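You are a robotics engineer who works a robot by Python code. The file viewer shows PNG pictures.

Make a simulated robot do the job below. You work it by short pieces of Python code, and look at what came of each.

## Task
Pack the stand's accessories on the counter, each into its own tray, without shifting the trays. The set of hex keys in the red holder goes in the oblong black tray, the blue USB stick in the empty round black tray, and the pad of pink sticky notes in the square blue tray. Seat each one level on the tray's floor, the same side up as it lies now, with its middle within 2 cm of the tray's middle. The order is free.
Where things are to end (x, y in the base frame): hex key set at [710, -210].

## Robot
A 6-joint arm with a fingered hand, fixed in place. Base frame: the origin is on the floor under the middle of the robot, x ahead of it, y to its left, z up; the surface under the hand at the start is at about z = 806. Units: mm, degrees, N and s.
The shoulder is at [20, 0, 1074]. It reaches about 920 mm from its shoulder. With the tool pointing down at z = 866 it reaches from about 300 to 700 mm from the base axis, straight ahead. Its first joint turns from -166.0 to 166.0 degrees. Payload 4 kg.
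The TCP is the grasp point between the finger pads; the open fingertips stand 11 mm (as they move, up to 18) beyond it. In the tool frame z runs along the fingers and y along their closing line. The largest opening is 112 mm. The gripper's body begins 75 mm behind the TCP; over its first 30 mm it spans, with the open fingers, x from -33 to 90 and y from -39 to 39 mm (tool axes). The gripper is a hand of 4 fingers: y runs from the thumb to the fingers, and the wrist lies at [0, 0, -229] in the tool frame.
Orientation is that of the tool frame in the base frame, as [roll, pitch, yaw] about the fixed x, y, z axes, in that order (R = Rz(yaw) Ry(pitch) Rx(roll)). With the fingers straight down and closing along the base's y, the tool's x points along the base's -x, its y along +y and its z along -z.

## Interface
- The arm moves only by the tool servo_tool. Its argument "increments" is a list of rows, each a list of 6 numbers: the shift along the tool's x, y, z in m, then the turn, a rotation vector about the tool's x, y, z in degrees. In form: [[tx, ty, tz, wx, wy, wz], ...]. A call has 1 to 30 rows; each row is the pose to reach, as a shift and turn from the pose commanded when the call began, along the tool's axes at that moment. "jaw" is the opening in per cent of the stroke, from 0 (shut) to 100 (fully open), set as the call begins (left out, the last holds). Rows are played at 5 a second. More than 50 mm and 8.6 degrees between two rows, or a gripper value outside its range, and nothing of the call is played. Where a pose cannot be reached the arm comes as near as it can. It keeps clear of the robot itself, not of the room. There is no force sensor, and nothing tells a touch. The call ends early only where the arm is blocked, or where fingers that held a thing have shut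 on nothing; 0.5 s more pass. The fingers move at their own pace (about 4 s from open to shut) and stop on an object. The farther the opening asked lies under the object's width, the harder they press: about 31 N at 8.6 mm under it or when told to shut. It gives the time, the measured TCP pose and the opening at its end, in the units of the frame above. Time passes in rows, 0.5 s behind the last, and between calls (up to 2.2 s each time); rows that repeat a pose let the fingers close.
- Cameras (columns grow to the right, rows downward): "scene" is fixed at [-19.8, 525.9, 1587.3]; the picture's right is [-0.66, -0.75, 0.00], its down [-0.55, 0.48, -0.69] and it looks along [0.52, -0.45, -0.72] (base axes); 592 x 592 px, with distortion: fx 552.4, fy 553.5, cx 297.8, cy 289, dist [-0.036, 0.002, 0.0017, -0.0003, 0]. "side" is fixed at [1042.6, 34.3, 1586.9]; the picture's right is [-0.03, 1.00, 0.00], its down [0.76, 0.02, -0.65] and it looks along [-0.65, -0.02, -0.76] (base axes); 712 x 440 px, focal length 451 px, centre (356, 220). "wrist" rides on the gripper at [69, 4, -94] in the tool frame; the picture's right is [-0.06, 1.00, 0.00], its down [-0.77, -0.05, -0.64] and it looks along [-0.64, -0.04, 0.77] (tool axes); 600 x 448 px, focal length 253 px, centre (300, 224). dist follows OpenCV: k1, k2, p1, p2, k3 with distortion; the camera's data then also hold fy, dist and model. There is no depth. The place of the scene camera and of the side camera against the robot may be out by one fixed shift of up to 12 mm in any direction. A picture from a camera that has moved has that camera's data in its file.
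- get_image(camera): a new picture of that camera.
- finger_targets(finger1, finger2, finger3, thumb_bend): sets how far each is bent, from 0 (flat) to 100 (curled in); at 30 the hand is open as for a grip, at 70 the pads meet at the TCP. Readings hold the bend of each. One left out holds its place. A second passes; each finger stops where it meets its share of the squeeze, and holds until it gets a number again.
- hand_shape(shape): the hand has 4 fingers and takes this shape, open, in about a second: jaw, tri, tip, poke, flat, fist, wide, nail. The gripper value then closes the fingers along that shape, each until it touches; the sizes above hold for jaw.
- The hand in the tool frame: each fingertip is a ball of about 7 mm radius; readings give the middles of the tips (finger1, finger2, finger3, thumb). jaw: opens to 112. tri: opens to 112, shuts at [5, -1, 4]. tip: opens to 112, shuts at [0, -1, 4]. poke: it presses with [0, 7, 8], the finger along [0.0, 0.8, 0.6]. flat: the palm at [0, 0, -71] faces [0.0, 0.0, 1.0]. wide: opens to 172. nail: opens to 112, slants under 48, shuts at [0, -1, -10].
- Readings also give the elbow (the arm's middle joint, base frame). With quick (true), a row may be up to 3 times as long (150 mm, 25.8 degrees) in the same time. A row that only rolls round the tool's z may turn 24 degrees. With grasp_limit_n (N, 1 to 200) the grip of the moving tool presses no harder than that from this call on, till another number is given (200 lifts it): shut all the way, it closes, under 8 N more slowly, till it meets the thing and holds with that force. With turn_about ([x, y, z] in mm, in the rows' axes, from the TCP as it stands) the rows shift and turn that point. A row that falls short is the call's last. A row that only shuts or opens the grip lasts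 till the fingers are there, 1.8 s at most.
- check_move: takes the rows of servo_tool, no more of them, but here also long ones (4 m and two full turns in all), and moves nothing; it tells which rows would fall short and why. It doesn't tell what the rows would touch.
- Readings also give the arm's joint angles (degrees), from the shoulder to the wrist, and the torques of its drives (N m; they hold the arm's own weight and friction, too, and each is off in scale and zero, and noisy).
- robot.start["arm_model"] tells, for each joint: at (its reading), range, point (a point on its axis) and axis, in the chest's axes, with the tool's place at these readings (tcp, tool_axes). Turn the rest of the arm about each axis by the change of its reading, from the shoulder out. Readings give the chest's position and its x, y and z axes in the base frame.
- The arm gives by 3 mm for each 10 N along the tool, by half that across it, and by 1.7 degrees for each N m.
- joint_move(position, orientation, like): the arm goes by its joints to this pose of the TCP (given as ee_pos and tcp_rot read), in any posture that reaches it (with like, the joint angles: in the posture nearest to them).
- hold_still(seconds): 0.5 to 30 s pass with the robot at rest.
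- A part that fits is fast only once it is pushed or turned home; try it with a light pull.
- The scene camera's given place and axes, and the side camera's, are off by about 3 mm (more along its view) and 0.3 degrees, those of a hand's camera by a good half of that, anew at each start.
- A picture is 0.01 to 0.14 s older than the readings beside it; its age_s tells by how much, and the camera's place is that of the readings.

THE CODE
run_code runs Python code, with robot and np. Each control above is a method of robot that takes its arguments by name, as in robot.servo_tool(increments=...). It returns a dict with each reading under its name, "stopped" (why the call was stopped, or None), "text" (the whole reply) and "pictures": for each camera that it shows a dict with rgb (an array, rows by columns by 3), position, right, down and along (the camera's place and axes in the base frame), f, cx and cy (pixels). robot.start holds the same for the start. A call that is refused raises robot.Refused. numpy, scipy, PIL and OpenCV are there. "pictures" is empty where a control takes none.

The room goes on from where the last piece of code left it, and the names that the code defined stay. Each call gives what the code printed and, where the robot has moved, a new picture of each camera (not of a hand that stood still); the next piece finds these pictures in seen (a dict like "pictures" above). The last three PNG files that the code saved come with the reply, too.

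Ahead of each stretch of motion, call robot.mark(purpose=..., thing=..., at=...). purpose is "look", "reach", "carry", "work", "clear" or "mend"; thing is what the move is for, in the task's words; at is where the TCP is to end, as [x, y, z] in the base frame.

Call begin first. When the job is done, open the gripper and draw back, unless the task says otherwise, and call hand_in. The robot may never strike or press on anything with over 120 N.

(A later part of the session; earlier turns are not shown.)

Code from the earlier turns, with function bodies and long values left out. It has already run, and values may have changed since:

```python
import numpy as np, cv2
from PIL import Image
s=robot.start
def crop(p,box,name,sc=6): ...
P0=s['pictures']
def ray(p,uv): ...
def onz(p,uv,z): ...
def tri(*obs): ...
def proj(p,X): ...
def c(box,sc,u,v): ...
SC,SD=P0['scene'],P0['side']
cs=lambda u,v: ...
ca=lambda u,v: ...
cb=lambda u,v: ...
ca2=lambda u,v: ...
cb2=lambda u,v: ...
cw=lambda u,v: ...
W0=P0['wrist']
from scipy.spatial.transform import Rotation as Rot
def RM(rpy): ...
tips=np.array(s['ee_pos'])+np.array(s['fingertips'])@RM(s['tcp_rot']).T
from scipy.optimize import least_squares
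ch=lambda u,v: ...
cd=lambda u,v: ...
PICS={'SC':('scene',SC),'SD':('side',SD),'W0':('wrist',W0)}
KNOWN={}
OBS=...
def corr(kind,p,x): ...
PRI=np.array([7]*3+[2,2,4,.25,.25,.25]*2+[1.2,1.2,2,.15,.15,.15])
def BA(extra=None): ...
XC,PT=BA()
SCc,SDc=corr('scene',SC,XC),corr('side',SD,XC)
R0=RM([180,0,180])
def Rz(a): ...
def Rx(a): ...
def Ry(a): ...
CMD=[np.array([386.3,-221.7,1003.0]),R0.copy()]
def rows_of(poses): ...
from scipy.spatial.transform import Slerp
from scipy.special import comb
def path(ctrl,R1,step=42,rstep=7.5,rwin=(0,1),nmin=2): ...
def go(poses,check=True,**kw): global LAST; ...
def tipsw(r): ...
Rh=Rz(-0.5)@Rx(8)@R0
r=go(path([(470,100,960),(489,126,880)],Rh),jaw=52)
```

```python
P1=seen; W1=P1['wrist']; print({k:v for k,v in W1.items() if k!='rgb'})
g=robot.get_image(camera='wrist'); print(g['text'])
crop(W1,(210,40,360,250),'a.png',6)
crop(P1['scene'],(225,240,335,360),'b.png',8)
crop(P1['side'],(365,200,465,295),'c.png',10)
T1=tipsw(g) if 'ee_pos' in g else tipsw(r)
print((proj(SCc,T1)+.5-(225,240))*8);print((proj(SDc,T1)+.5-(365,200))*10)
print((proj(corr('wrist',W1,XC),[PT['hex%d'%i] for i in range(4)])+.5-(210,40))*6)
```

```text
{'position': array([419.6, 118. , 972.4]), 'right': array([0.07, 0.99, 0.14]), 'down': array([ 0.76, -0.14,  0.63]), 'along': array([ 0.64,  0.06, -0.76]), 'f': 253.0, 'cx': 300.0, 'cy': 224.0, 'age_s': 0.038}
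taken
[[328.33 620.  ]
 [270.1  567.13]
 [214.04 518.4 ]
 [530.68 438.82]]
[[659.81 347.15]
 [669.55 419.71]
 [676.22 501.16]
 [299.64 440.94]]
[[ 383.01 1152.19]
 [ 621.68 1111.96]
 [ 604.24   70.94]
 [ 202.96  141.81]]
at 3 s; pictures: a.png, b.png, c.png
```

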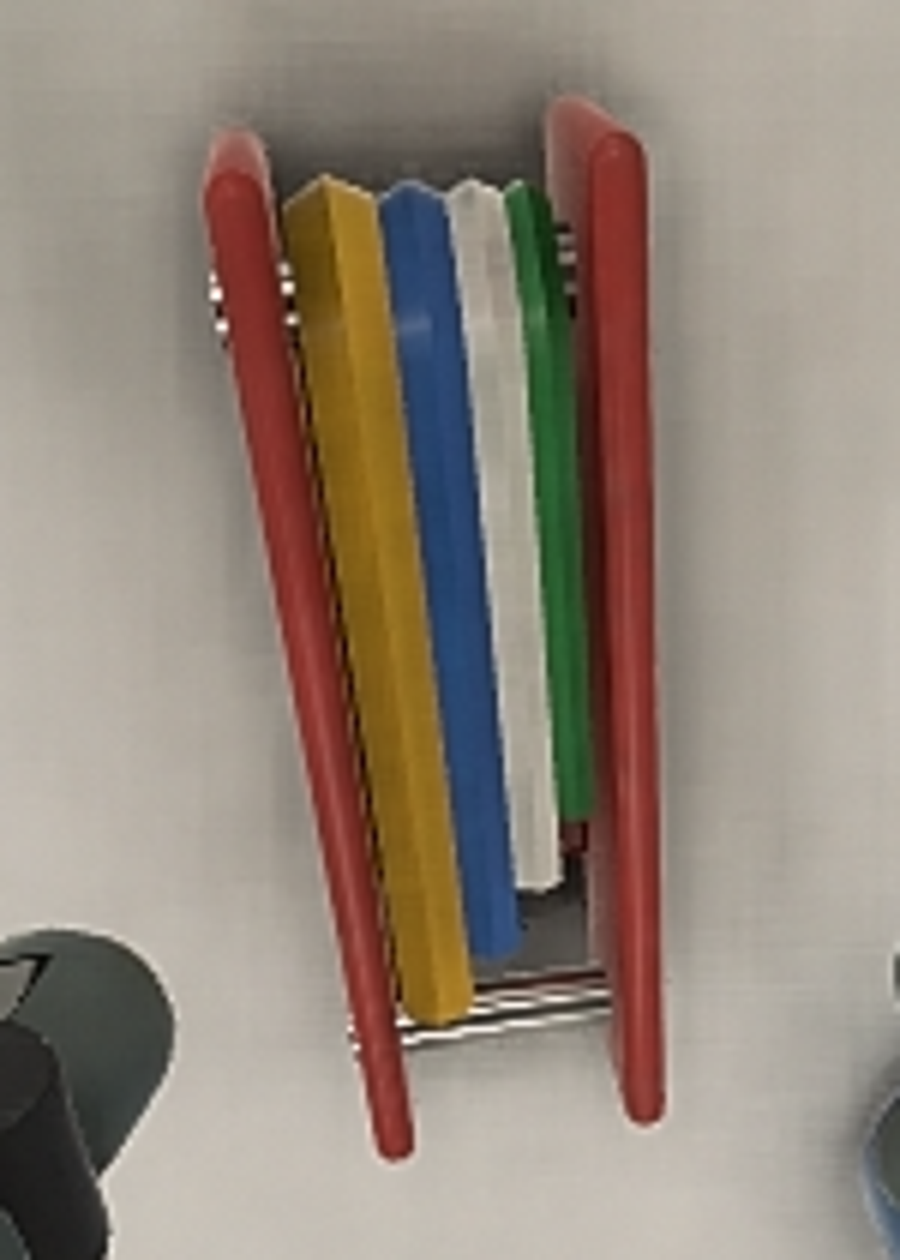

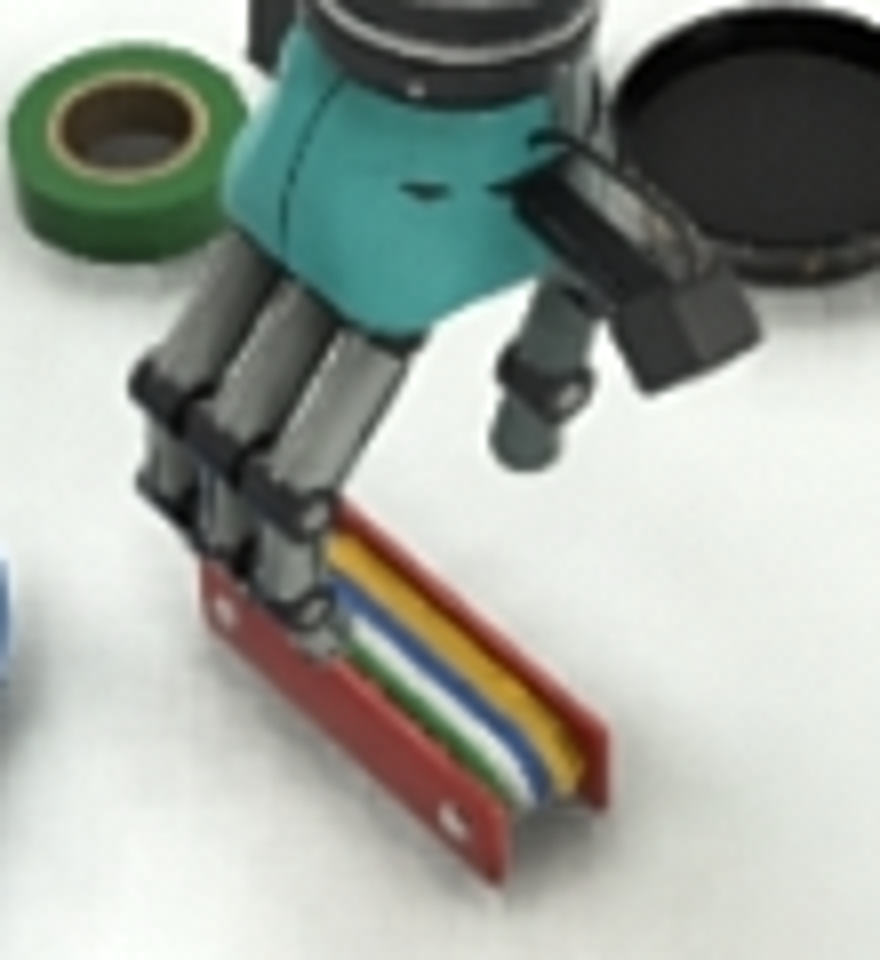

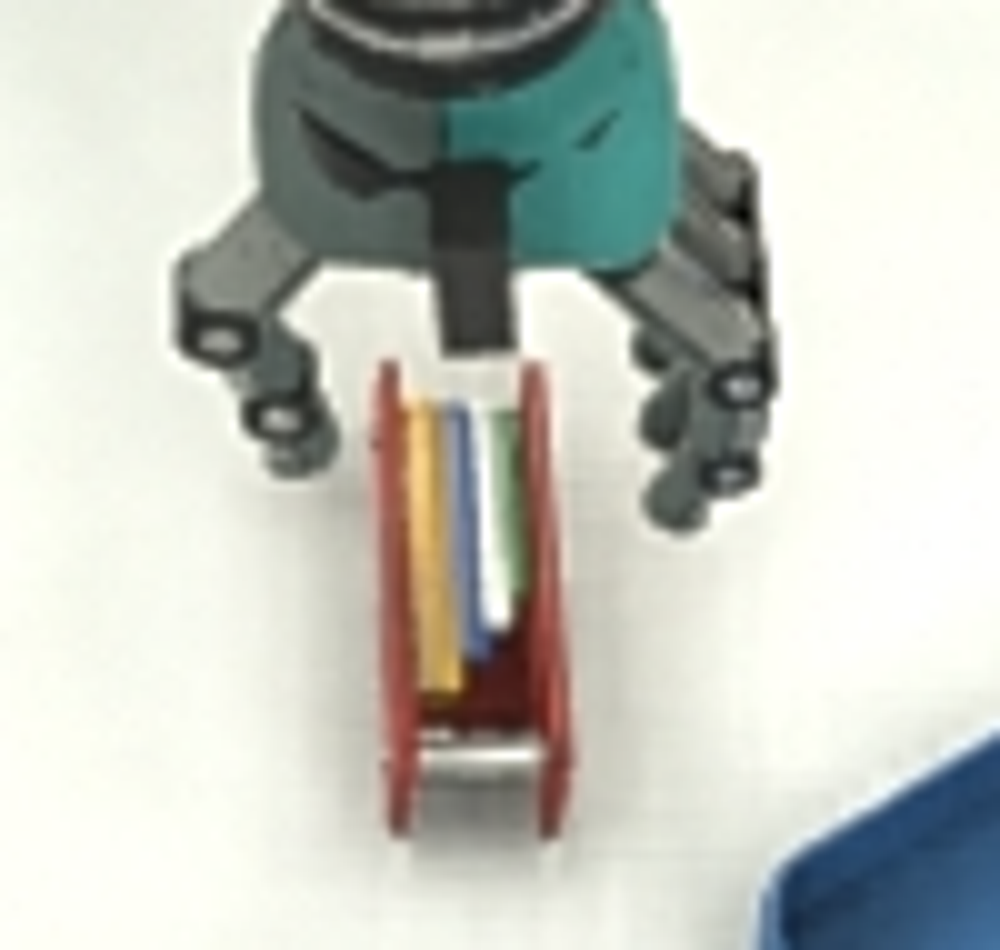

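```python
PICS['W1']=('wrist',W1)
w1=lambda u,v:c((210,40),6,u,v); s1=lambda u,v:c((225,240),8,u,v); d1=lambda u,v:c((365,200),10,u,v)
for i,q in enumerate([(395,1158),(645,1121),(615,135),(233,175)]): OBS.append(('W1','hex%d'%i,w1(*q),1.2))
OBS+=[('W1','hb2',w1(571,97),1.2),('W1','hb3',w1(235,130),1.2),('SC','hb2',s1(497,884),.8),('SC','hb3',s1(602,810),.8)]
KNOWN['u3']=T1[3];KNOWN['u2']=T1[2];KNOWN['u1']=T1[1]
OBS+=[('SC','u3',s1(526,438),.7),('SD','u3',d1(302,443),.7),('SD','u2',d1(677,502),.7),('SD','u1',d1(669,421),.7)]
OBS+=[('SC','tape',s1(128,128),.5),('W1','tape',(247.3,322.5),1),('SD','tape',(382.8,337.2),.6)]
XC,PT=BA()
for k,v in PT.items():print(k,v.round(1))
SCc,SDc=corr('scene',SC,XC),corr('side',SD,XC)
W1c=corr('wrist',W1,XC)
H=np.array([onz(W1c,w1(*q),831) for q in [(395,1160),(645,1123),(615,133),(233,173)]]);print(H,H.mean(0))
print([onz(W1c,w1(*q),830) for q in [(205,210),(648,180),(377,1140),(665,1100)]])
```

```text
cost 15.097241953317015 n 62 max 1.62
[ 0.46 -4.91  0.71 -0.05  0.25  0.03 -0.11  0.33  0.32 -0.56 -0.06 -1.03 -0.06 -0.1  -0.12 -0.5  -1.01  0.44  0.02  0.01 -0.09]
hb2 [438.  142.4 804.6]
hb3 [438.1 111.2 804.7]
hex0 [541.8 110.8 830.6]
hex1 [542.9 141.5 829.2]
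hex2 [437.5 141.8 831.1]
hex3 [437.8 111.3 832.3]
ob0 [ 780.5 -175.1  825.6]
ob1 [ 727.4 -289.3  825.7]
ob2 [ 632.4 -245.1  826.8]
ob3 [ 684.3 -132.3  827.1]
pad0 [442.  332.7 815.2]
pad1 [440.  407.8 813.8]
pad2 [364.4 405.  814. ]
pad3 [366.8 330.3 814. ]
tape [669.6  65.7 823.2]
usb0 [273.2 353.1 813.7]
usb1 [298.4 352.3 812.1]
usb2 [255.5 352.5 812.4]
[[541.96 110.89 831.  ]
 [541.7  141.98 831.  ]
 [437.7  141.88 831.  ]
 [437.85 111.5  831.  ]] [489.8  126.56 831.  ]
[array([440.3 , 108.77, 830.  ]), array([441.31, 144.67, 830.  ]), array([539.23, 109.1 , 830.  ]), array([539.31, 144.73, 830.  ])]
at 3 s; pictures: none, as the robot has not moved
```

```python
Rh=Rz(0)@Rx(8)@R0
robot.mark(purpose='reach',thing='set of hex keys in the red holder',at=[489,127,825])
r=go(path([(488.5,127,825.3)],Rh,step=18))
r=go([tuple(CMD)],jaw=0,grasp_limit_n=20,check=False)
```

```text
cmd [488.5 127.  825.3] stopped None
clock: 4.8
ee_pos: [490.2, 123.2, 844.1]
tcp_rot: [174.5, 0.5, 179.6]
grip_width: 54.9
shape: jaw
bend: [49.0, 49.0, 49.0, 44.0]
fingertips: [[19.2, 35.7, 3.8], [0.1, 36.3, 3.1], [-19.4, 36.2, 4.0], [-0.1, -33.7, 0.0]]
joint angles: [-11.4, 45.8, 0.0, 106.0, -5.8, 26.5, -75.5]
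joint torques: [-2.77, 2.28, -0.07, 1.33, -1.4, -1.71, -0.01]
joints allow a turn about the tool's z of: [240.0, -90.0]
tips [[471.3, 159.2, 843.6], [490.4, 159.6, 844.5], [509.9, 159.5, 843.8], [490.1, 89.7, 840.9]]
cmd [488.5 127.  825.3] stopped None
clock: 7.6
ee_pos: [489.7, 122.9, 842.5]
tcp_rot: [174.9, 0.4, 179.5]
grip_width: 25.6
shape: jaw
bend: [71.0, 71.0, 71.0, 45.0]
fingertips: [[18.8, 4.9, 4.3], [0.5, 4.8, 4.0], [-18.9, 5.0, 3.5], [-0.1, -32.9, 0.6]]
joint angles: [-11.5, 45.9, 0.0, 106.0, -5.5, 26.6, -75.5]
joint torques: [-3.67, 1.36, 0.06, 1.15, -2.6, -1.91, -0.06]
joints allow a turn about the tool's z of: [240.0, -90.0]
tips [[471.0, 128.3, 838.5], [489.3, 128.0, 838.9], [508.7, 128.0, 839.6], [489.5, 90.2, 839.0]]
at 8 s; pictures: scene, wrist, side
```

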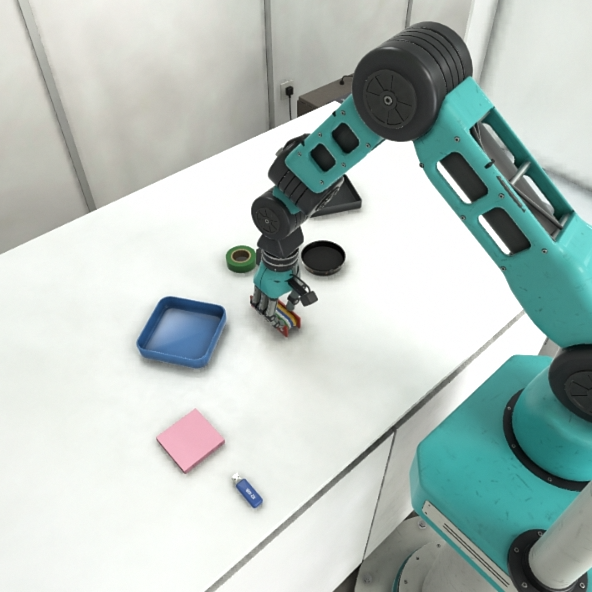

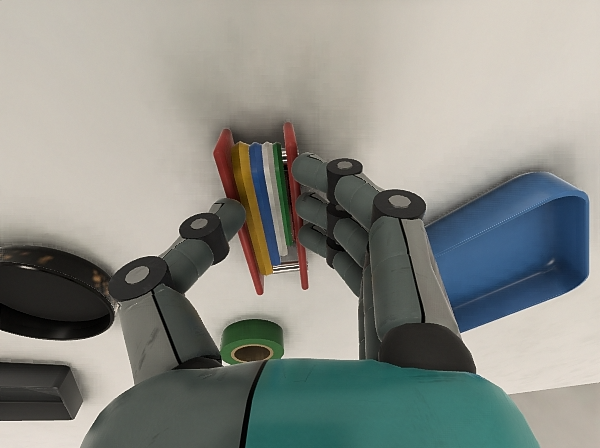

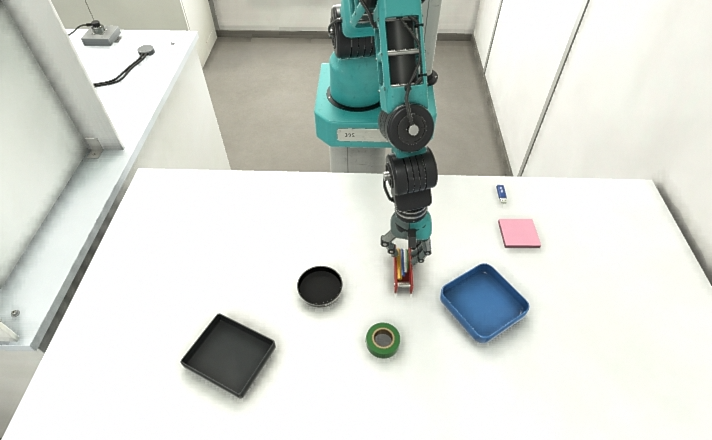

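```python
P2=seen; W2=P2['wrist']; print({k:v for k,v in W2.items() if k!='rgb'})
crop(W2,(160,100,380,310),'a.png',5)
crop(P2['scene'],(225,240,335,360),'b.png',8)
crop(P2['side'],(365,210,465,305),'c.png',10)
T2=tipsw(r)
print((proj(SCc,T2)+.5-(225,240))*8);print((proj(SDc,T2)+.5-(365,210))*10)
print((proj(corr('wrist',W2,XC),T2)+.5-(160,100))*5)
```

```text
{'position': array([419.3, 120.7, 938.1]), 'right': array([0.07, 0.99, 0.09]), 'down': array([ 0.76, -0.11,  0.64]), 'along': array([ 0.65,  0.02, -0.76]), 'f': 253.0, 'cx': 300.0, 'cy': 224.0, 'age_s': 0.018}
[[447.26 667.09]
 [395.16 617.87]
 [339.94 566.73]
 [522.76 532.83]]
[[480.24 368.85]
 [483.43 438.51]
 [488.44 513.84]
 [299.19 434.69]]
[[733.42 338.9 ]
 [741.44 514.85]
 [751.39 669.08]
 [344.88 561.62]]
at 8 s; pictures: a.png, b.png, c.png
```

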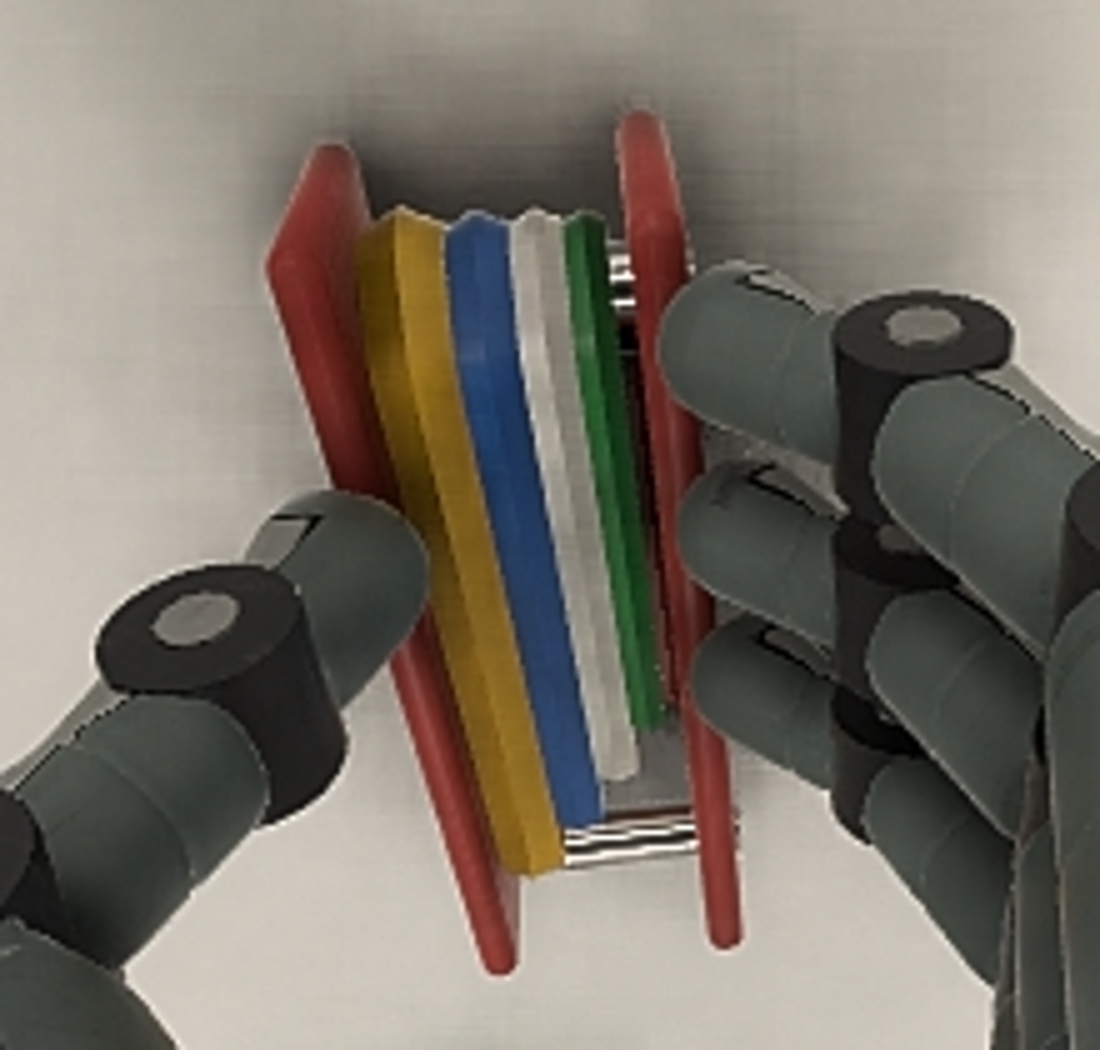

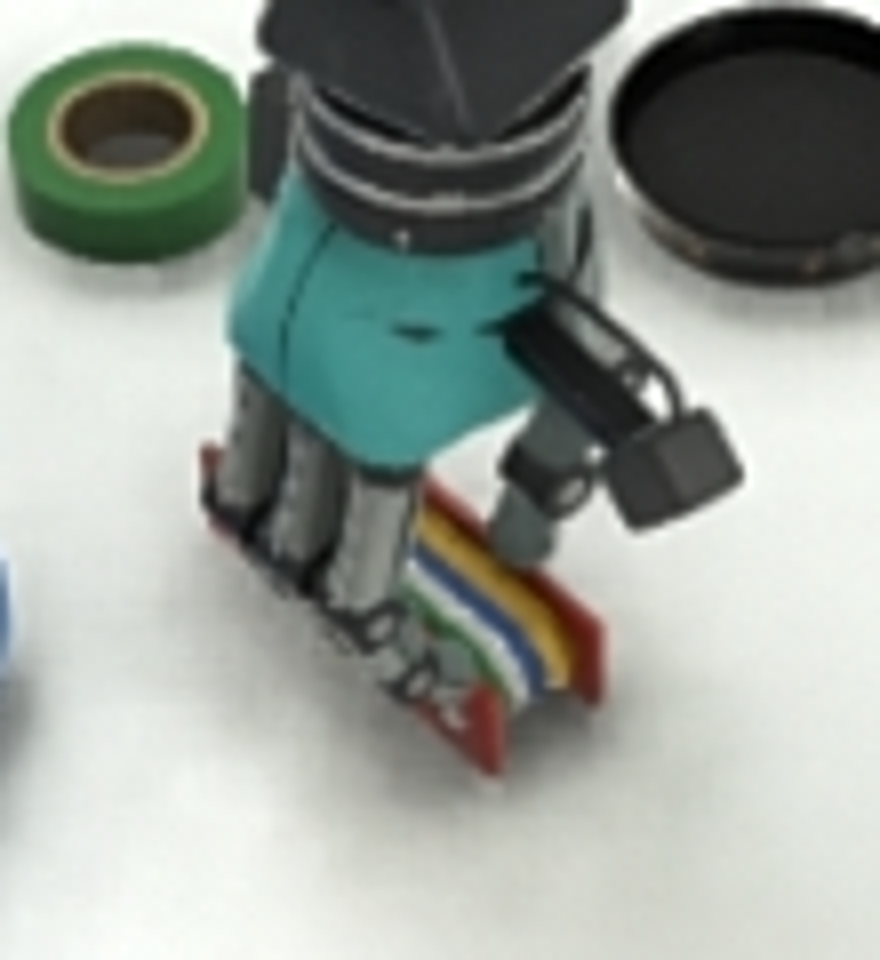

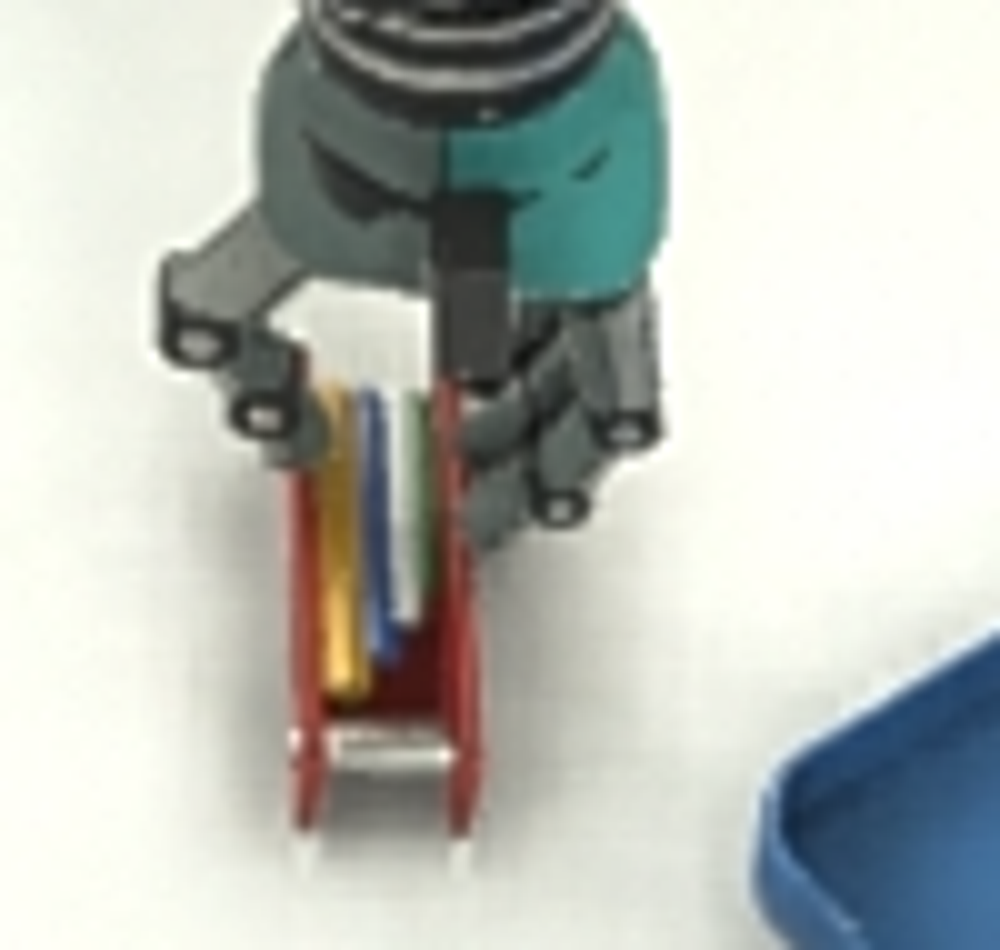

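```python
W2c=corr('wrist',W2,XC); w2=lambda u,v:c((160,100),5,u,v)
H=np.array([onz(W2c,w2(*q),831.5) for q in [(499,975),(726,949),(654,212),(288,258)]]);print(H,H.mean(0))
print([onz(W2c,w2(*q),805) for q in [(330,143),(638,110)]])
hc=H.mean(0); d=H[0]+H[1]-H[2]-H[3]; ha=np.degrees(np.arctan2(d[1],d[0]));print(ha)
assert np.linalg.norm(hc[:2]-[511,109])<8 and abs(ha)<8
Rh=Rz(ha)@Rx(8)@R0
robot.mark(purpose='mend',thing='set of hex keys in the red holder',at=[float(hc[0]),float(hc[1]),862])
r=go(path([(488.5,127,862),(488.5,127,868),(hc[0]-1,hc[1],862)],Rh,step=14),jaw=52,check=False)
```

```text
[[568.34  90.79 831.5 ]
 [568.6  122.67 831.5 ]
 [461.93 122.75 831.5 ]
 [462.58  91.23 831.5 ]] [515.36 106.86 831.5 ]
[array([462.1,  91.4, 805. ]), array([461.99, 122.75, 805.  ])]
-0.1390860397580277
cmd [514.36 106.86 862.  ] stopped None
clock: 9.4
ee_pos: [515.4, 107.4, 862.1]
tcp_rot: [172.0, 0.0, -179.9]
grip_width: 58.4
shape: jaw
bend: [49.0, 50.0, 50.0, 48.0]
fingertips: [[19.3, 36.9, 4.0], [0.5, 34.5, 4.5], [-19.0, 34.9, 4.8], [0.2, -37.0, 3.1]]
joint angles: [-7.2, 45.8, 0.0, 100.7, -9.4, 32.2, -77.8]
joint torques: [-0.55, -18.7, -0.01, -3.82, -0.24, 0.02, 0.21]
joints allow a turn about the tool's z of: [250.0, -90.0]
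tips [[496.0, 144.5, 863.3], [514.8, 142.2, 862.4], [534.3, 142.7, 862.2], [515.3, 71.2, 853.9]]
at 9 s; pictures: scene, wrist, side
```

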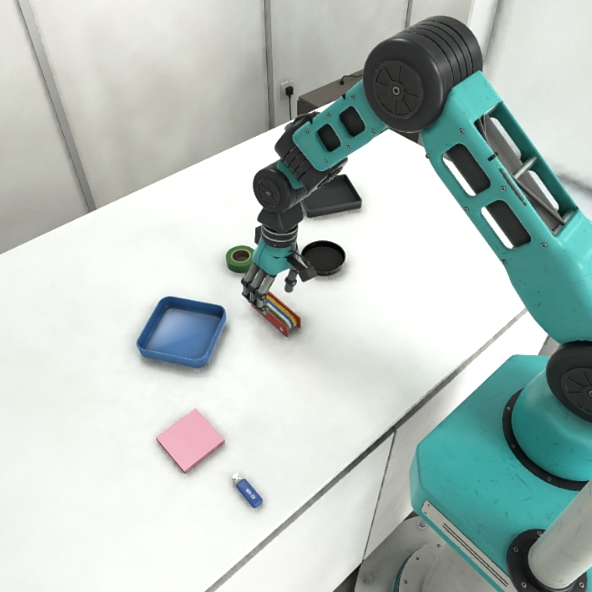

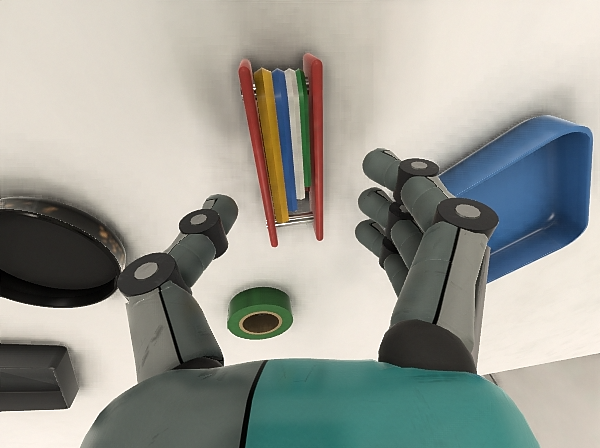

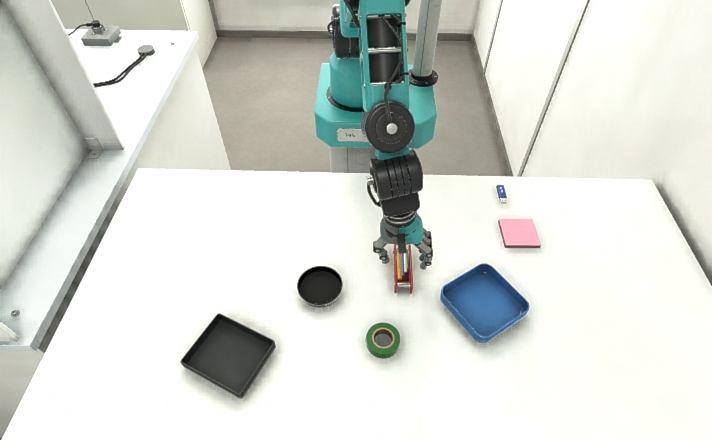

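```python
W3c=corr('wrist',seen['wrist'],XC)
H=np.array([onz(W3c,q,831.5) for q in [(274,247),(320,240),(317,60),(243,66)]]);print(H,H.mean(0))
assert np.linalg.norm(H.mean(0)[:2]-hc[:2])<4
robot.mark(purpose='reach',thing='set of hex keys in the red holder',at=[514,107,824.5])
r=go(path([(514,107,824.5)],Rh,step=14))
if abs(r['ee_pos'][2]-824.5)<2.5:
    r=go([tuple(CMD)],jaw=0,grasp_limit_n=20,check=False)
```

```text
[[566.48  90.73 831.5 ]
 [566.04 122.2  831.5 ]
 [462.39 121.92 831.5 ]
 [462.11  91.21 831.5 ]] [514.26 106.52 831.5 ]
cmd [514.  107.  824.5] stopped None
clock: 10.7
ee_pos: [516.5, 107.5, 823.9]
tcp_rot: [172.0, -0.1, -179.9]
grip_width: 58.4
shape: jaw
bend: [49.0, 50.0, 50.0, 48.0]
fingertips: [[19.3, 36.9, 4.0], [0.5, 34.5, 4.5], [-19.0, 34.9, 4.8], [0.2, -37.0, 3.1]]
joint angles: [-7.3, 50.2, 0.0, 100.6, -9.0, 28.0, -78.5]
joint torques: [-0.5, -19.65, -0.09, -3.3, -0.18, -0.07, 0.19]
joints allow a turn about the tool's z of: [250.0, -90.0]
tips [[497.1, 144.6, 825.1], [515.9, 142.3, 824.2], [535.4, 142.8, 824.0], [516.3, 71.3, 815.7]]
cmd [514.  107.  824.5] stopped None
clock: 12.6
ee_pos: [516.3, 107.5, 823.8]
tcp_rot: [172.0, -0.1, -179.9]
grip_width: 31.0
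shape: jaw
bend: [59.0, 59.0, 59.0, 59.0]
fingertips: [[19.0, 21.8, 3.7], [-0.5, 21.8, 4.2], [-19.6, 21.8, 3.1], [0.5, -23.6, 2.5]]
joint angles: [-7.3, 50.2, 0.0, 100.6, -9.0, 27.9, -78.5]
joint torques: [-0.39, -20.07, -0.16, -3.53, -0.36, -0.07, 0.17]
joints allow a turn about the tool's z of: [250.0, -90.0]
tips [[497.3, 129.6, 823.2], [516.8, 129.7, 822.7], [535.9, 129.6, 823.7], [515.8, 84.5, 818.0]]
at 13 s; pictures: scene, wrist, side
```

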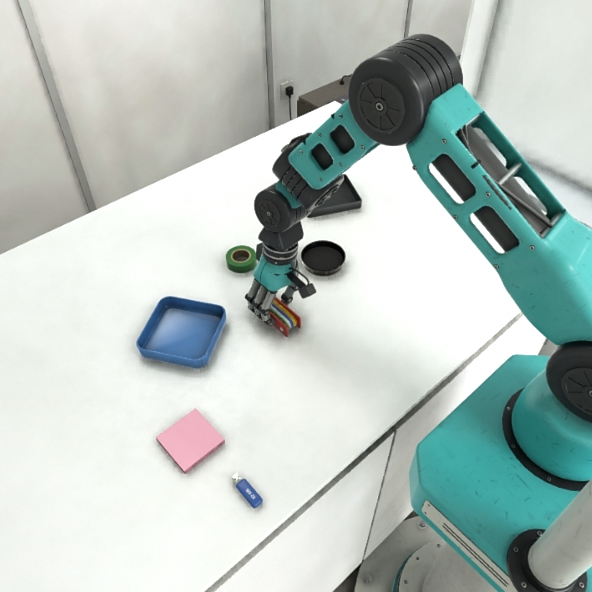

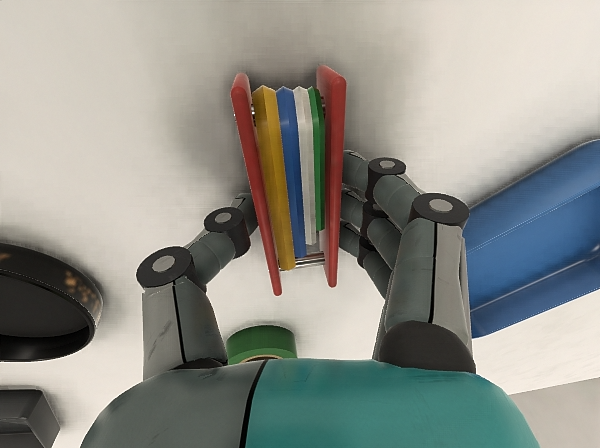

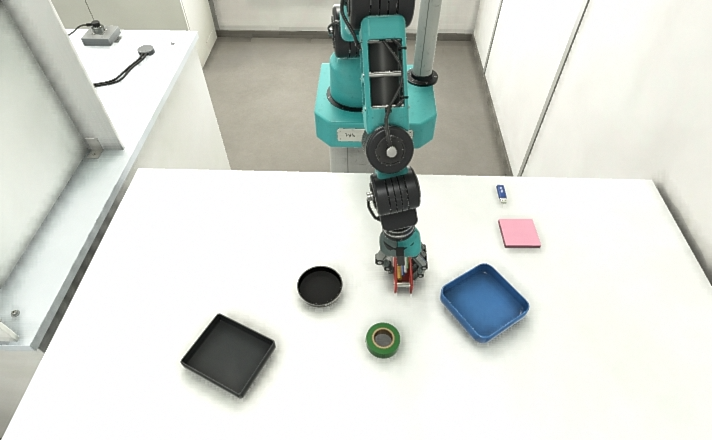

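```python
P4=seen
Rp=Rz(-114.8)@Rh
robot.mark(purpose='carry',thing='set of hex keys in the red holder',at=[705,-212,827])
ps=path([(514,107,915),(514,107,905),(704,-211,915),(704,-211,862)],Rp,step=40,rstep=8,rwin=(.05,.97))
print(len(ps),np.array([p for p,_ in ps]).round(0).tolist())
r=go(ps)
```

```text
23 [[514.0, 107.0, 826.0], [514.0, 107.0, 832.0], [514.0, 107.0, 842.0], [515.0, 106.0, 855.0], [518.0, 101.0, 872.0], [525.0, 88.0, 886.0], [538.0, 68.0, 895.0], [551.0, 45.0, 899.0], [565.0, 22.0, 902.0], [578.0, -1.0, 903.0], [592.0, -24.0, 903.0], [606.0, -47.0, 902.0], [620.0, -70.0, 901.0], [633.0, -93.0, 900.0], [647.0, -115.0, 897.0], [661.0, -138.0, 894.0], [673.0, -160.0, 890.0], [684.0, -177.0, 886.0], [692.0, -192.0, 881.0], [699.0, -202.0, 875.0], [703.0, -209.0, 869.0], [704.0, -211.0, 864.0], [704.0, -211.0, 862.0]]
cmd [ 704. -211.  862.] stopped None
clock: 17.5
ee_pos: [702.6, -211.4, 860.3]
tcp_rot: [172.0, 0.0, 65.2]
grip_width: 30.8
shape: jaw
bend: [59.0, 59.0, 59.0, 59.0]
fingertips: [[19.0, 21.8, 3.7], [-0.5, 21.8, 4.2], [-19.6, 21.8, 3.1], [0.5, -23.6, 2.5]]
joint angles: [16.5, 74.8, 0.0, 32.1, 2.8, 65.3, 5.6]
joint torques: [-0.18, -26.99, -0.06, -6.3, -0.03, -0.25, 0.14]
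joints allow a turn about the tool's z of: [160.0, -170.0]
tips [[730.6, -203.4, 859.7], [722.5, -221.2, 859.2], [714.4, -238.4, 860.3], [681.9, -201.3, 854.5]]
at 18 s; pictures: scene, wrist, side
```

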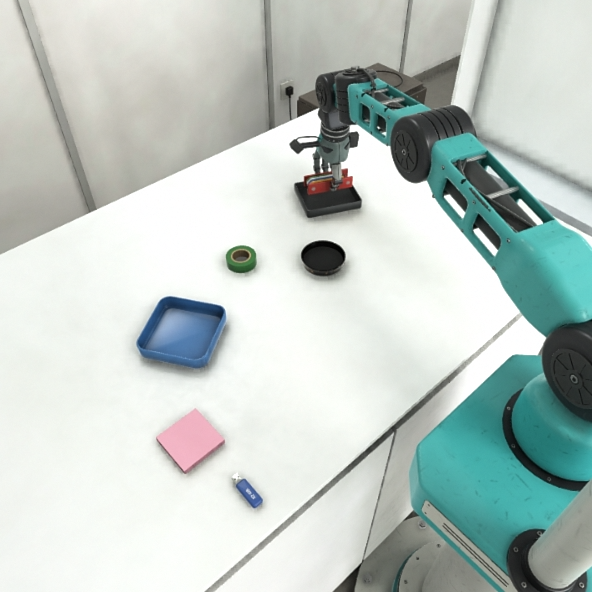

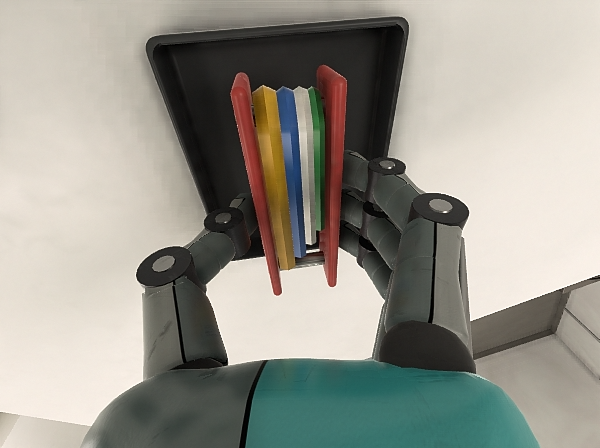

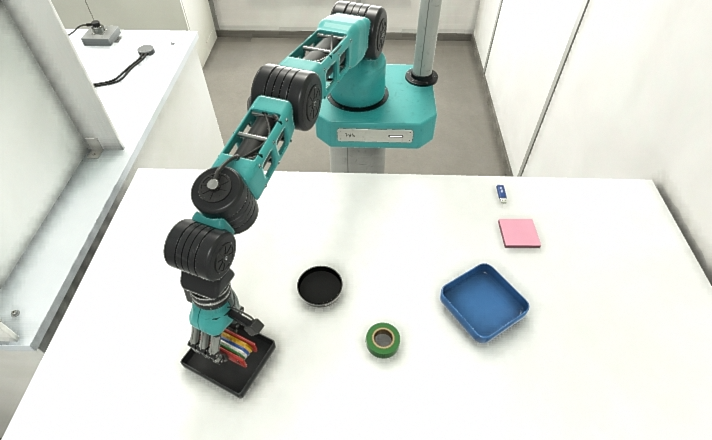

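```python
P5=seen;W5=P5['wrist'];W5c=corr('wrist',W5,XC)
def cropg(p,box,name,sc=4,gam=.5,pts=None,cam=None):
    a=(255*(np.array(p['rgb'])/255.)**gam).astype(np.uint8)
    im=Image.fromarray(a).crop(box); im=np.array(im.resize((im.width*sc,im.height*sc),Image.BICUBIC))
    if pts is not None:
        for q in (proj(cam,pts)+.5-box[:2])*sc: cv2.circle(im,tuple(int(v) for v in q),3,(255,0,255),-1)
    Image.fromarray(im).save(name)
OB=np.array([PT['ob%d'%i] for i in range(4)])
edge=lambda Q,n=8:np.concatenate([np.linspace(Q[i],Q[(i+1)%len(Q)],n) for i in range(len(Q))])
cropg(W5,(130,0,430,310),'a.png',4,.5,edge(OB),W5c)
W4c=corr('wrist',P4['wrist'],XC)
H4=np.array([onz(W4c,q,831.5) for q in [(278,295),(333,287),(340,78),(236,88)]]);print(H4,H4.mean(0))
def cam2(pa,pb,X):
    Ba=np.array([pa['right'],pa['down'],pa['along']]);Bb=np.array([pb['right'],pb['down'],pb['along']])
    return (X-pa['position'])@Ba.T@Bb+pb['position']
H5=cam2(W4c,W5c,H4);print(H5,H5.mean(0),OB.mean(0))
```

```text
[[565.14  91.85 831.5 ]
 [565.54 123.02 831.5 ]
 [461.63 122.65 831.5 ]
 [461.62  91.46 831.5 ]] [513.48 107.25 831.5 ]
[[ 667.45 -248.46  870.6 ]
 [ 695.55 -261.95  870.55]
 [ 738.98 -167.54  870.21]
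 [ 710.69 -154.4   870.26]] [ 703.17 -208.09  870.41] [ 706.15 -210.46  826.29]
at 18 s; pictures: a.png
```

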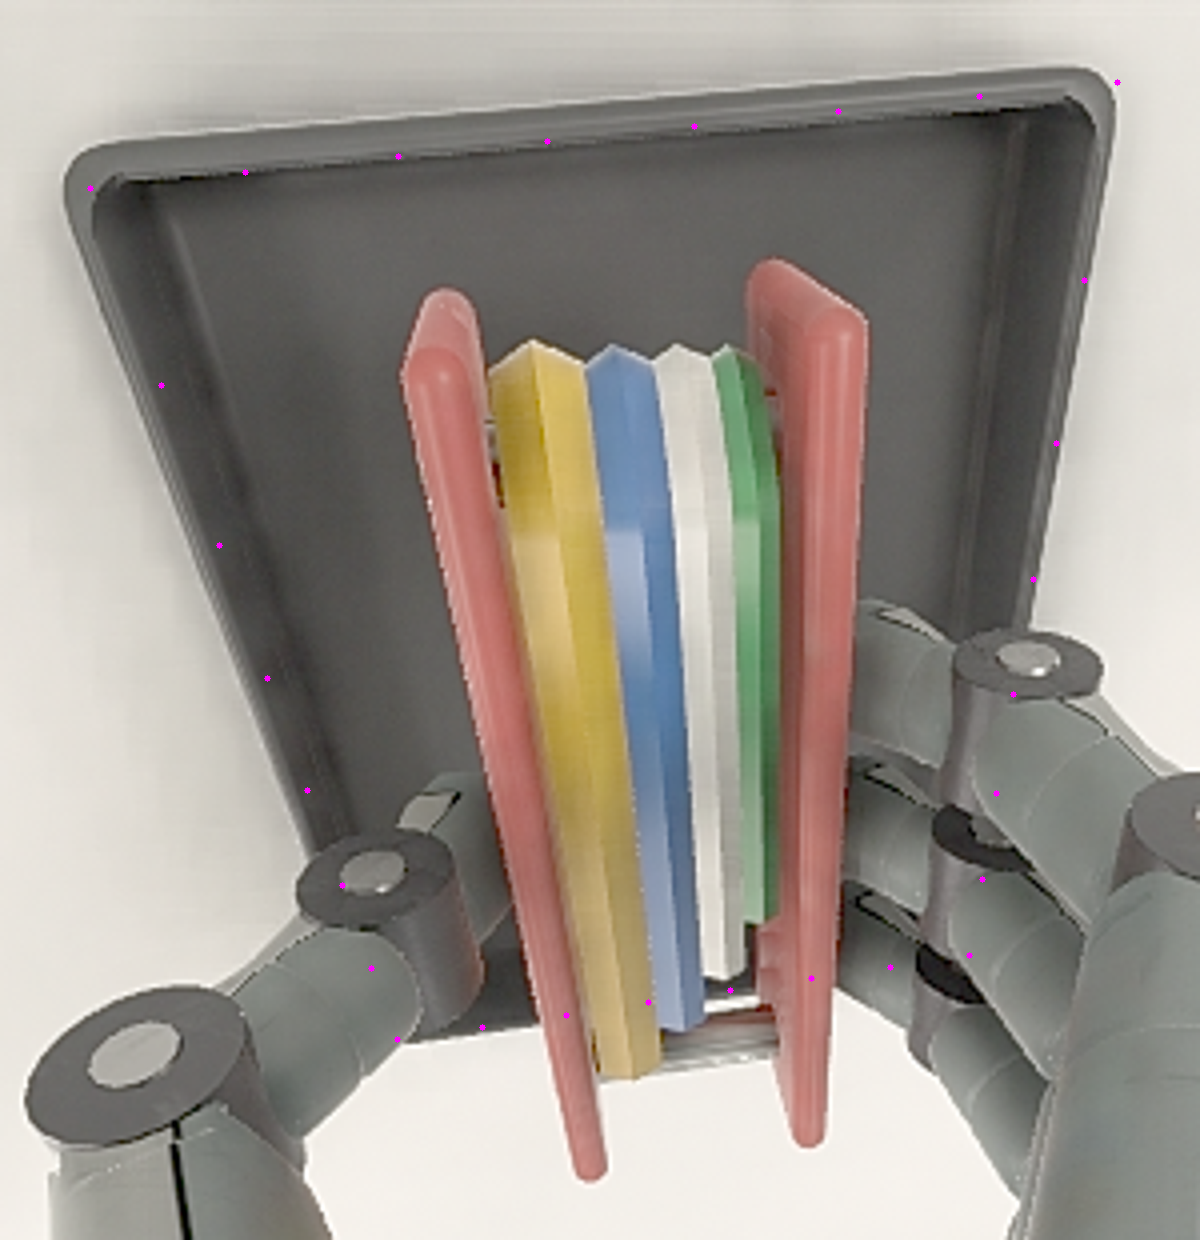

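```python
robot.mark(purpose='carry',thing='set of hex keys in the red holder',at=[705,-212,826.5])
r=go(path([(705,-212.3,826.5)],Rp,step=10))
```

```text
cmd [ 705.  -212.3  826.5] stopped None
clock: 18.8
ee_pos: [705.0, -212.0, 828.5]
tcp_rot: [171.9, 0.0, 65.2]
grip_width: 30.8
shape: jaw
bend: [59.0, 59.0, 59.0, 59.0]
fingertips: [[19.0, 21.8, 3.7], [-0.5, 21.8, 4.2], [-19.6, 21.8, 3.1], [0.5, -23.6, 2.5]]
joint angles: [16.6, 78.4, 0.0, 30.4, 2.6, 63.2, 5.7]
joint torques: [-1.08, -25.07, 0.0, -5.97, -0.02, -0.12, 0.2]
joints allow a turn about the tool's z of: [160.0, -170.0]
tips [[733.0, -204.0, 827.9], [724.9, -221.8, 827.4], [716.8, -239.0, 828.5], [684.3, -201.9, 822.7]]
at 19 s; pictures: scene, wrist, side
```

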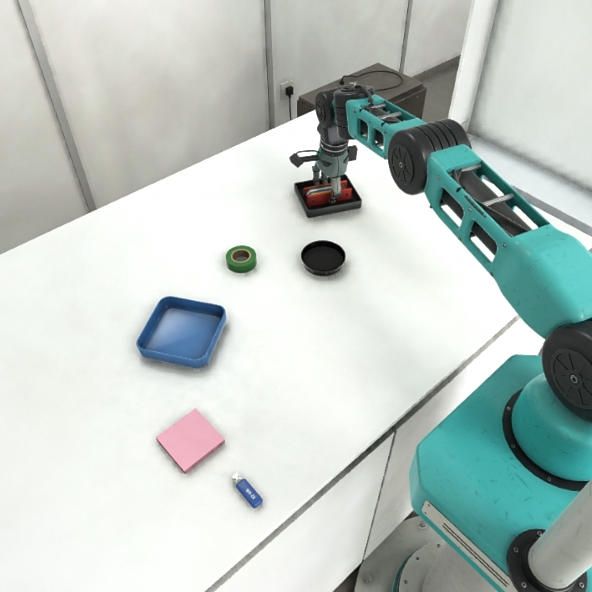

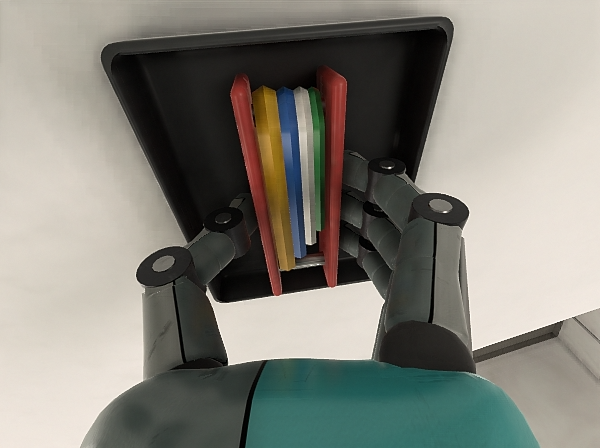

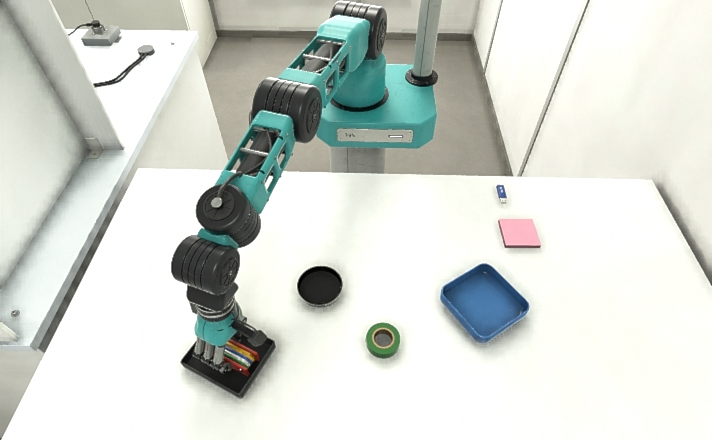

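```python
P6=seen
# blue tray rim (outer top edge) from both fixed views
rimS=[(140,457),(170,400),(110,515),(330,343),(400,357),(470,371),(200,612),(300,633),(470,545),(500,470)]
rimD=[(450,655),(520,613),(720,622),(830,738),(780,927),(700,979),(440,822),(520,915)]
def sq(v):
    cx,cy,a,h,z=v;out=[]
    for cam,f,L in((SCc,ca,rimS),(SDc,cb,rimD)):
        for q in L:
            X=Rz(-a)@(onz(cam,f(*q),z)-[cx,cy,0]);out.append(np.abs(X[:2]).max()-h)
    return out
o=least_squares(sq,[590,260,40,68,835]);print(o.x,o.fun);BT=o.x
def sqpts(cx,cy,a,h,z):return np.array([Rz(a)@[i*h,j*h,0]+[cx,cy,z] for i,j in((1,1),(1,-1),(-1,-1),(-1,1))])
fl=edge(sqpts(*BT[:3],60,808))
cropg(P6['scene'],(125,285,240,380),'a.png',9,1,np.r_[edge(sqpts(*BT)),fl],SCc)
PD=np.array([PT['pad%d'%i] for i in range(4)])
cropg(P6['side'],(430,175,550,350),'b.png',7,1,np.r_[edge(sqpts(*BT)),fl,PD,[PT['usb%d'%i] for i in range(3)]],SDc)
print(PD.mean(0),[np.linalg.norm(PD[i]-PD[i-1]).round(1) for i in range(4)])
```

```text
[586.14 260.95  34.77  63.99 832.33] [-0.39  0.31 -1.25  0.11 -0.3  -0.71 -1.13 -1.04  0.97 -0.13  0.56  0.51  1.29 -1.02  1.98  1.25 -0.85 -0.13]
[403.29 368.93 814.27] [np.float64(75.2), np.float64(75.1), np.float64(75.6), np.float64(74.7)]
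at 19 s; pictures: a.png, b.png
```

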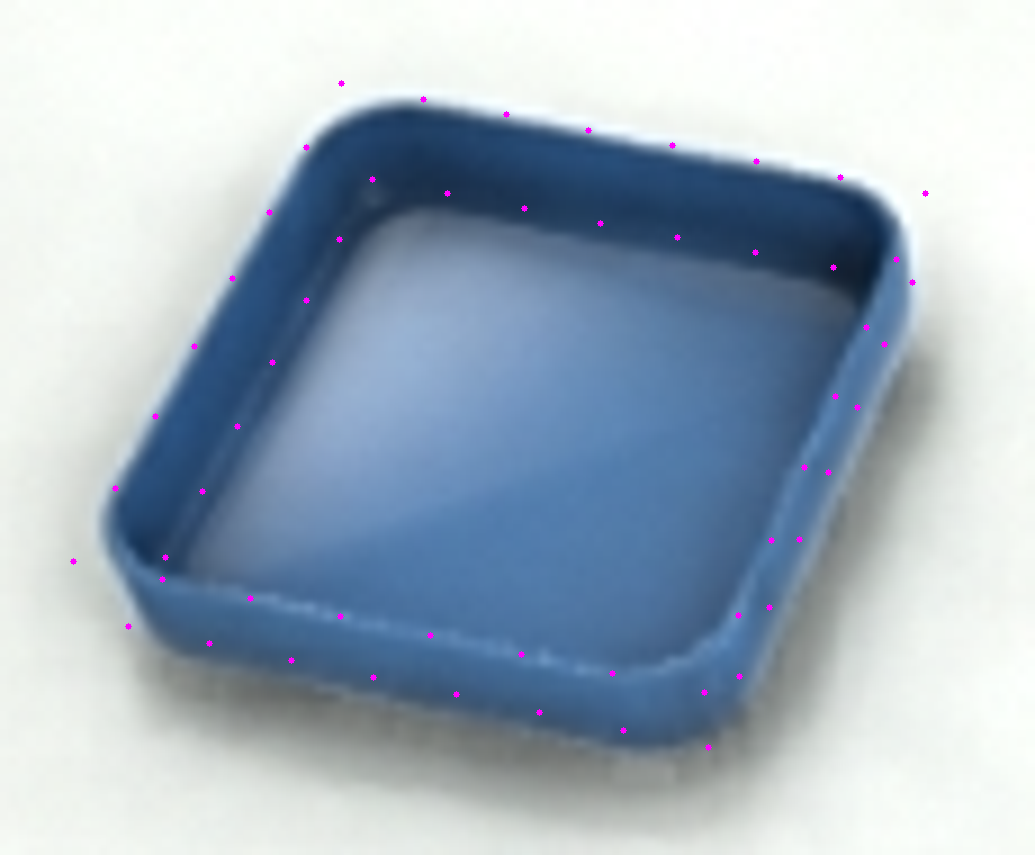

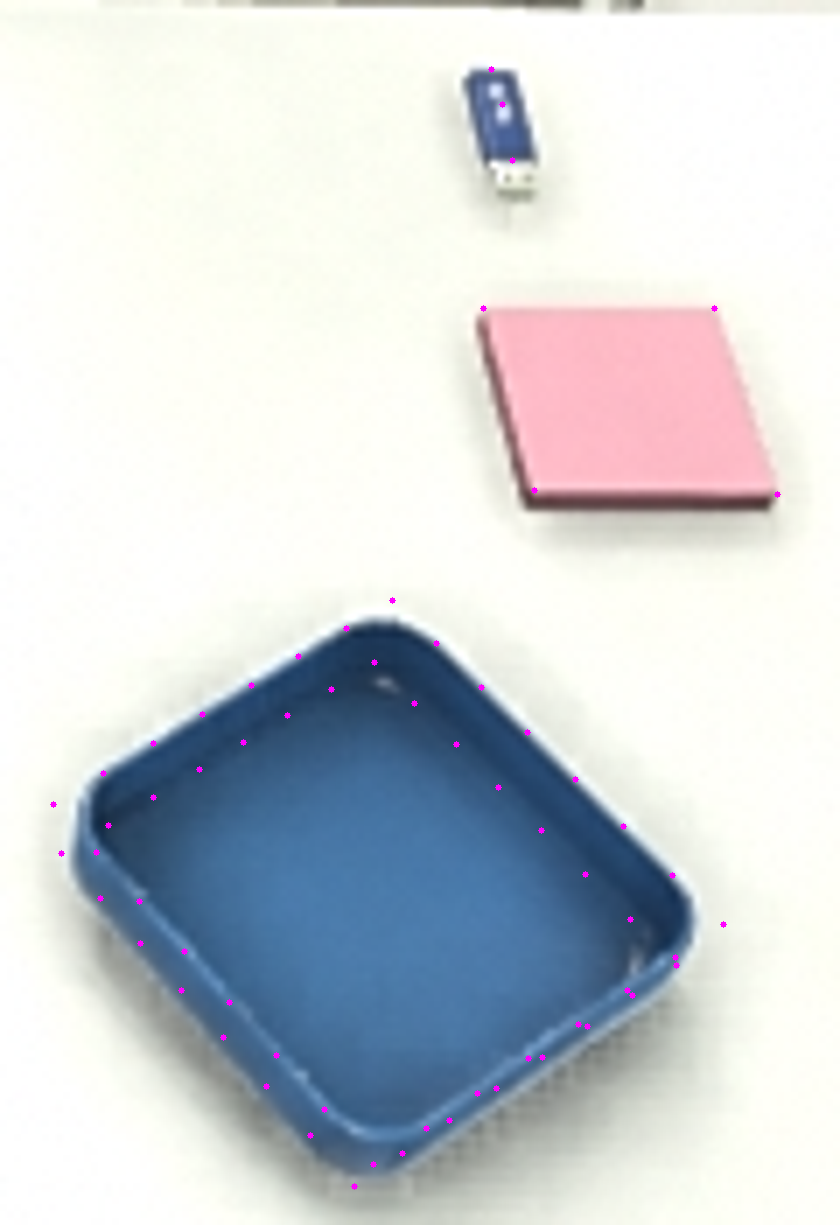

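```python
robot.mark(purpose='clear',thing='set of hex keys in the red holder',at=[703,-211,872])
r=go([tuple(CMD)],jaw=42,check=False)
r=go(path([(705,-212.3,860),(703,-211,872)],Rp,step=22))
```

```text
cmd [ 705.  -212.3  826.5] stopped None
clock: 20.1
ee_pos: [704.3, -212.1, 826.7]
tcp_rot: [172.0, 0.0, 65.2]
grip_width: 46.7
shape: jaw
bend: [54.0, 53.0, 53.0, 53.0]
fingertips: [[18.4, 30.3, 4.9], [-0.7, 29.7, 4.0], [-18.8, 30.2, 4.1], [0.0, -31.6, 3.4]]
joint angles: [16.6, 78.5, 0.0, 30.3, 2.5, 63.3, 5.7]
joint torques: [-0.47, -25.54, -0.02, -5.8, 0.01, -0.17, 0.18]
joints allow a turn about the tool's z of: [160.0, -170.0]
tips [[739.9, -208.3, 826.1], [731.2, -225.3, 826.9], [724.1, -241.9, 826.8], [676.3, -199.2, 818.9]]
cmd [ 703. -211.  872.] stopped None
clock: 21.1
ee_pos: [702.7, -210.6, 871.7]
tcp_rot: [172.0, 0.0, 65.2]
grip_width: 46.8
shape: jaw
bend: [54.0, 53.0, 53.0, 53.0]
fingertips: [[18.4, 30.3, 4.9], [-0.7, 29.7, 4.0], [-18.8, 30.2, 4.1], [-0.5, -31.5, 3.7]]
joint angles: [16.3, 73.5, 0.0, 33.2, 2.8, 65.4, 5.7]
joint torques: [-0.32, -24.64, -0.05, -6.07, -0.08, -0.11, 0.2]
joints allow a turn about the tool's z of: [160.0, -170.0]
tips [[738.3, -206.8, 871.1], [729.6, -223.8, 871.9], [722.5, -240.4, 871.8], [674.6, -198.2, 863.7]]
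at 21 s; pictures: scene, wrist, side
```

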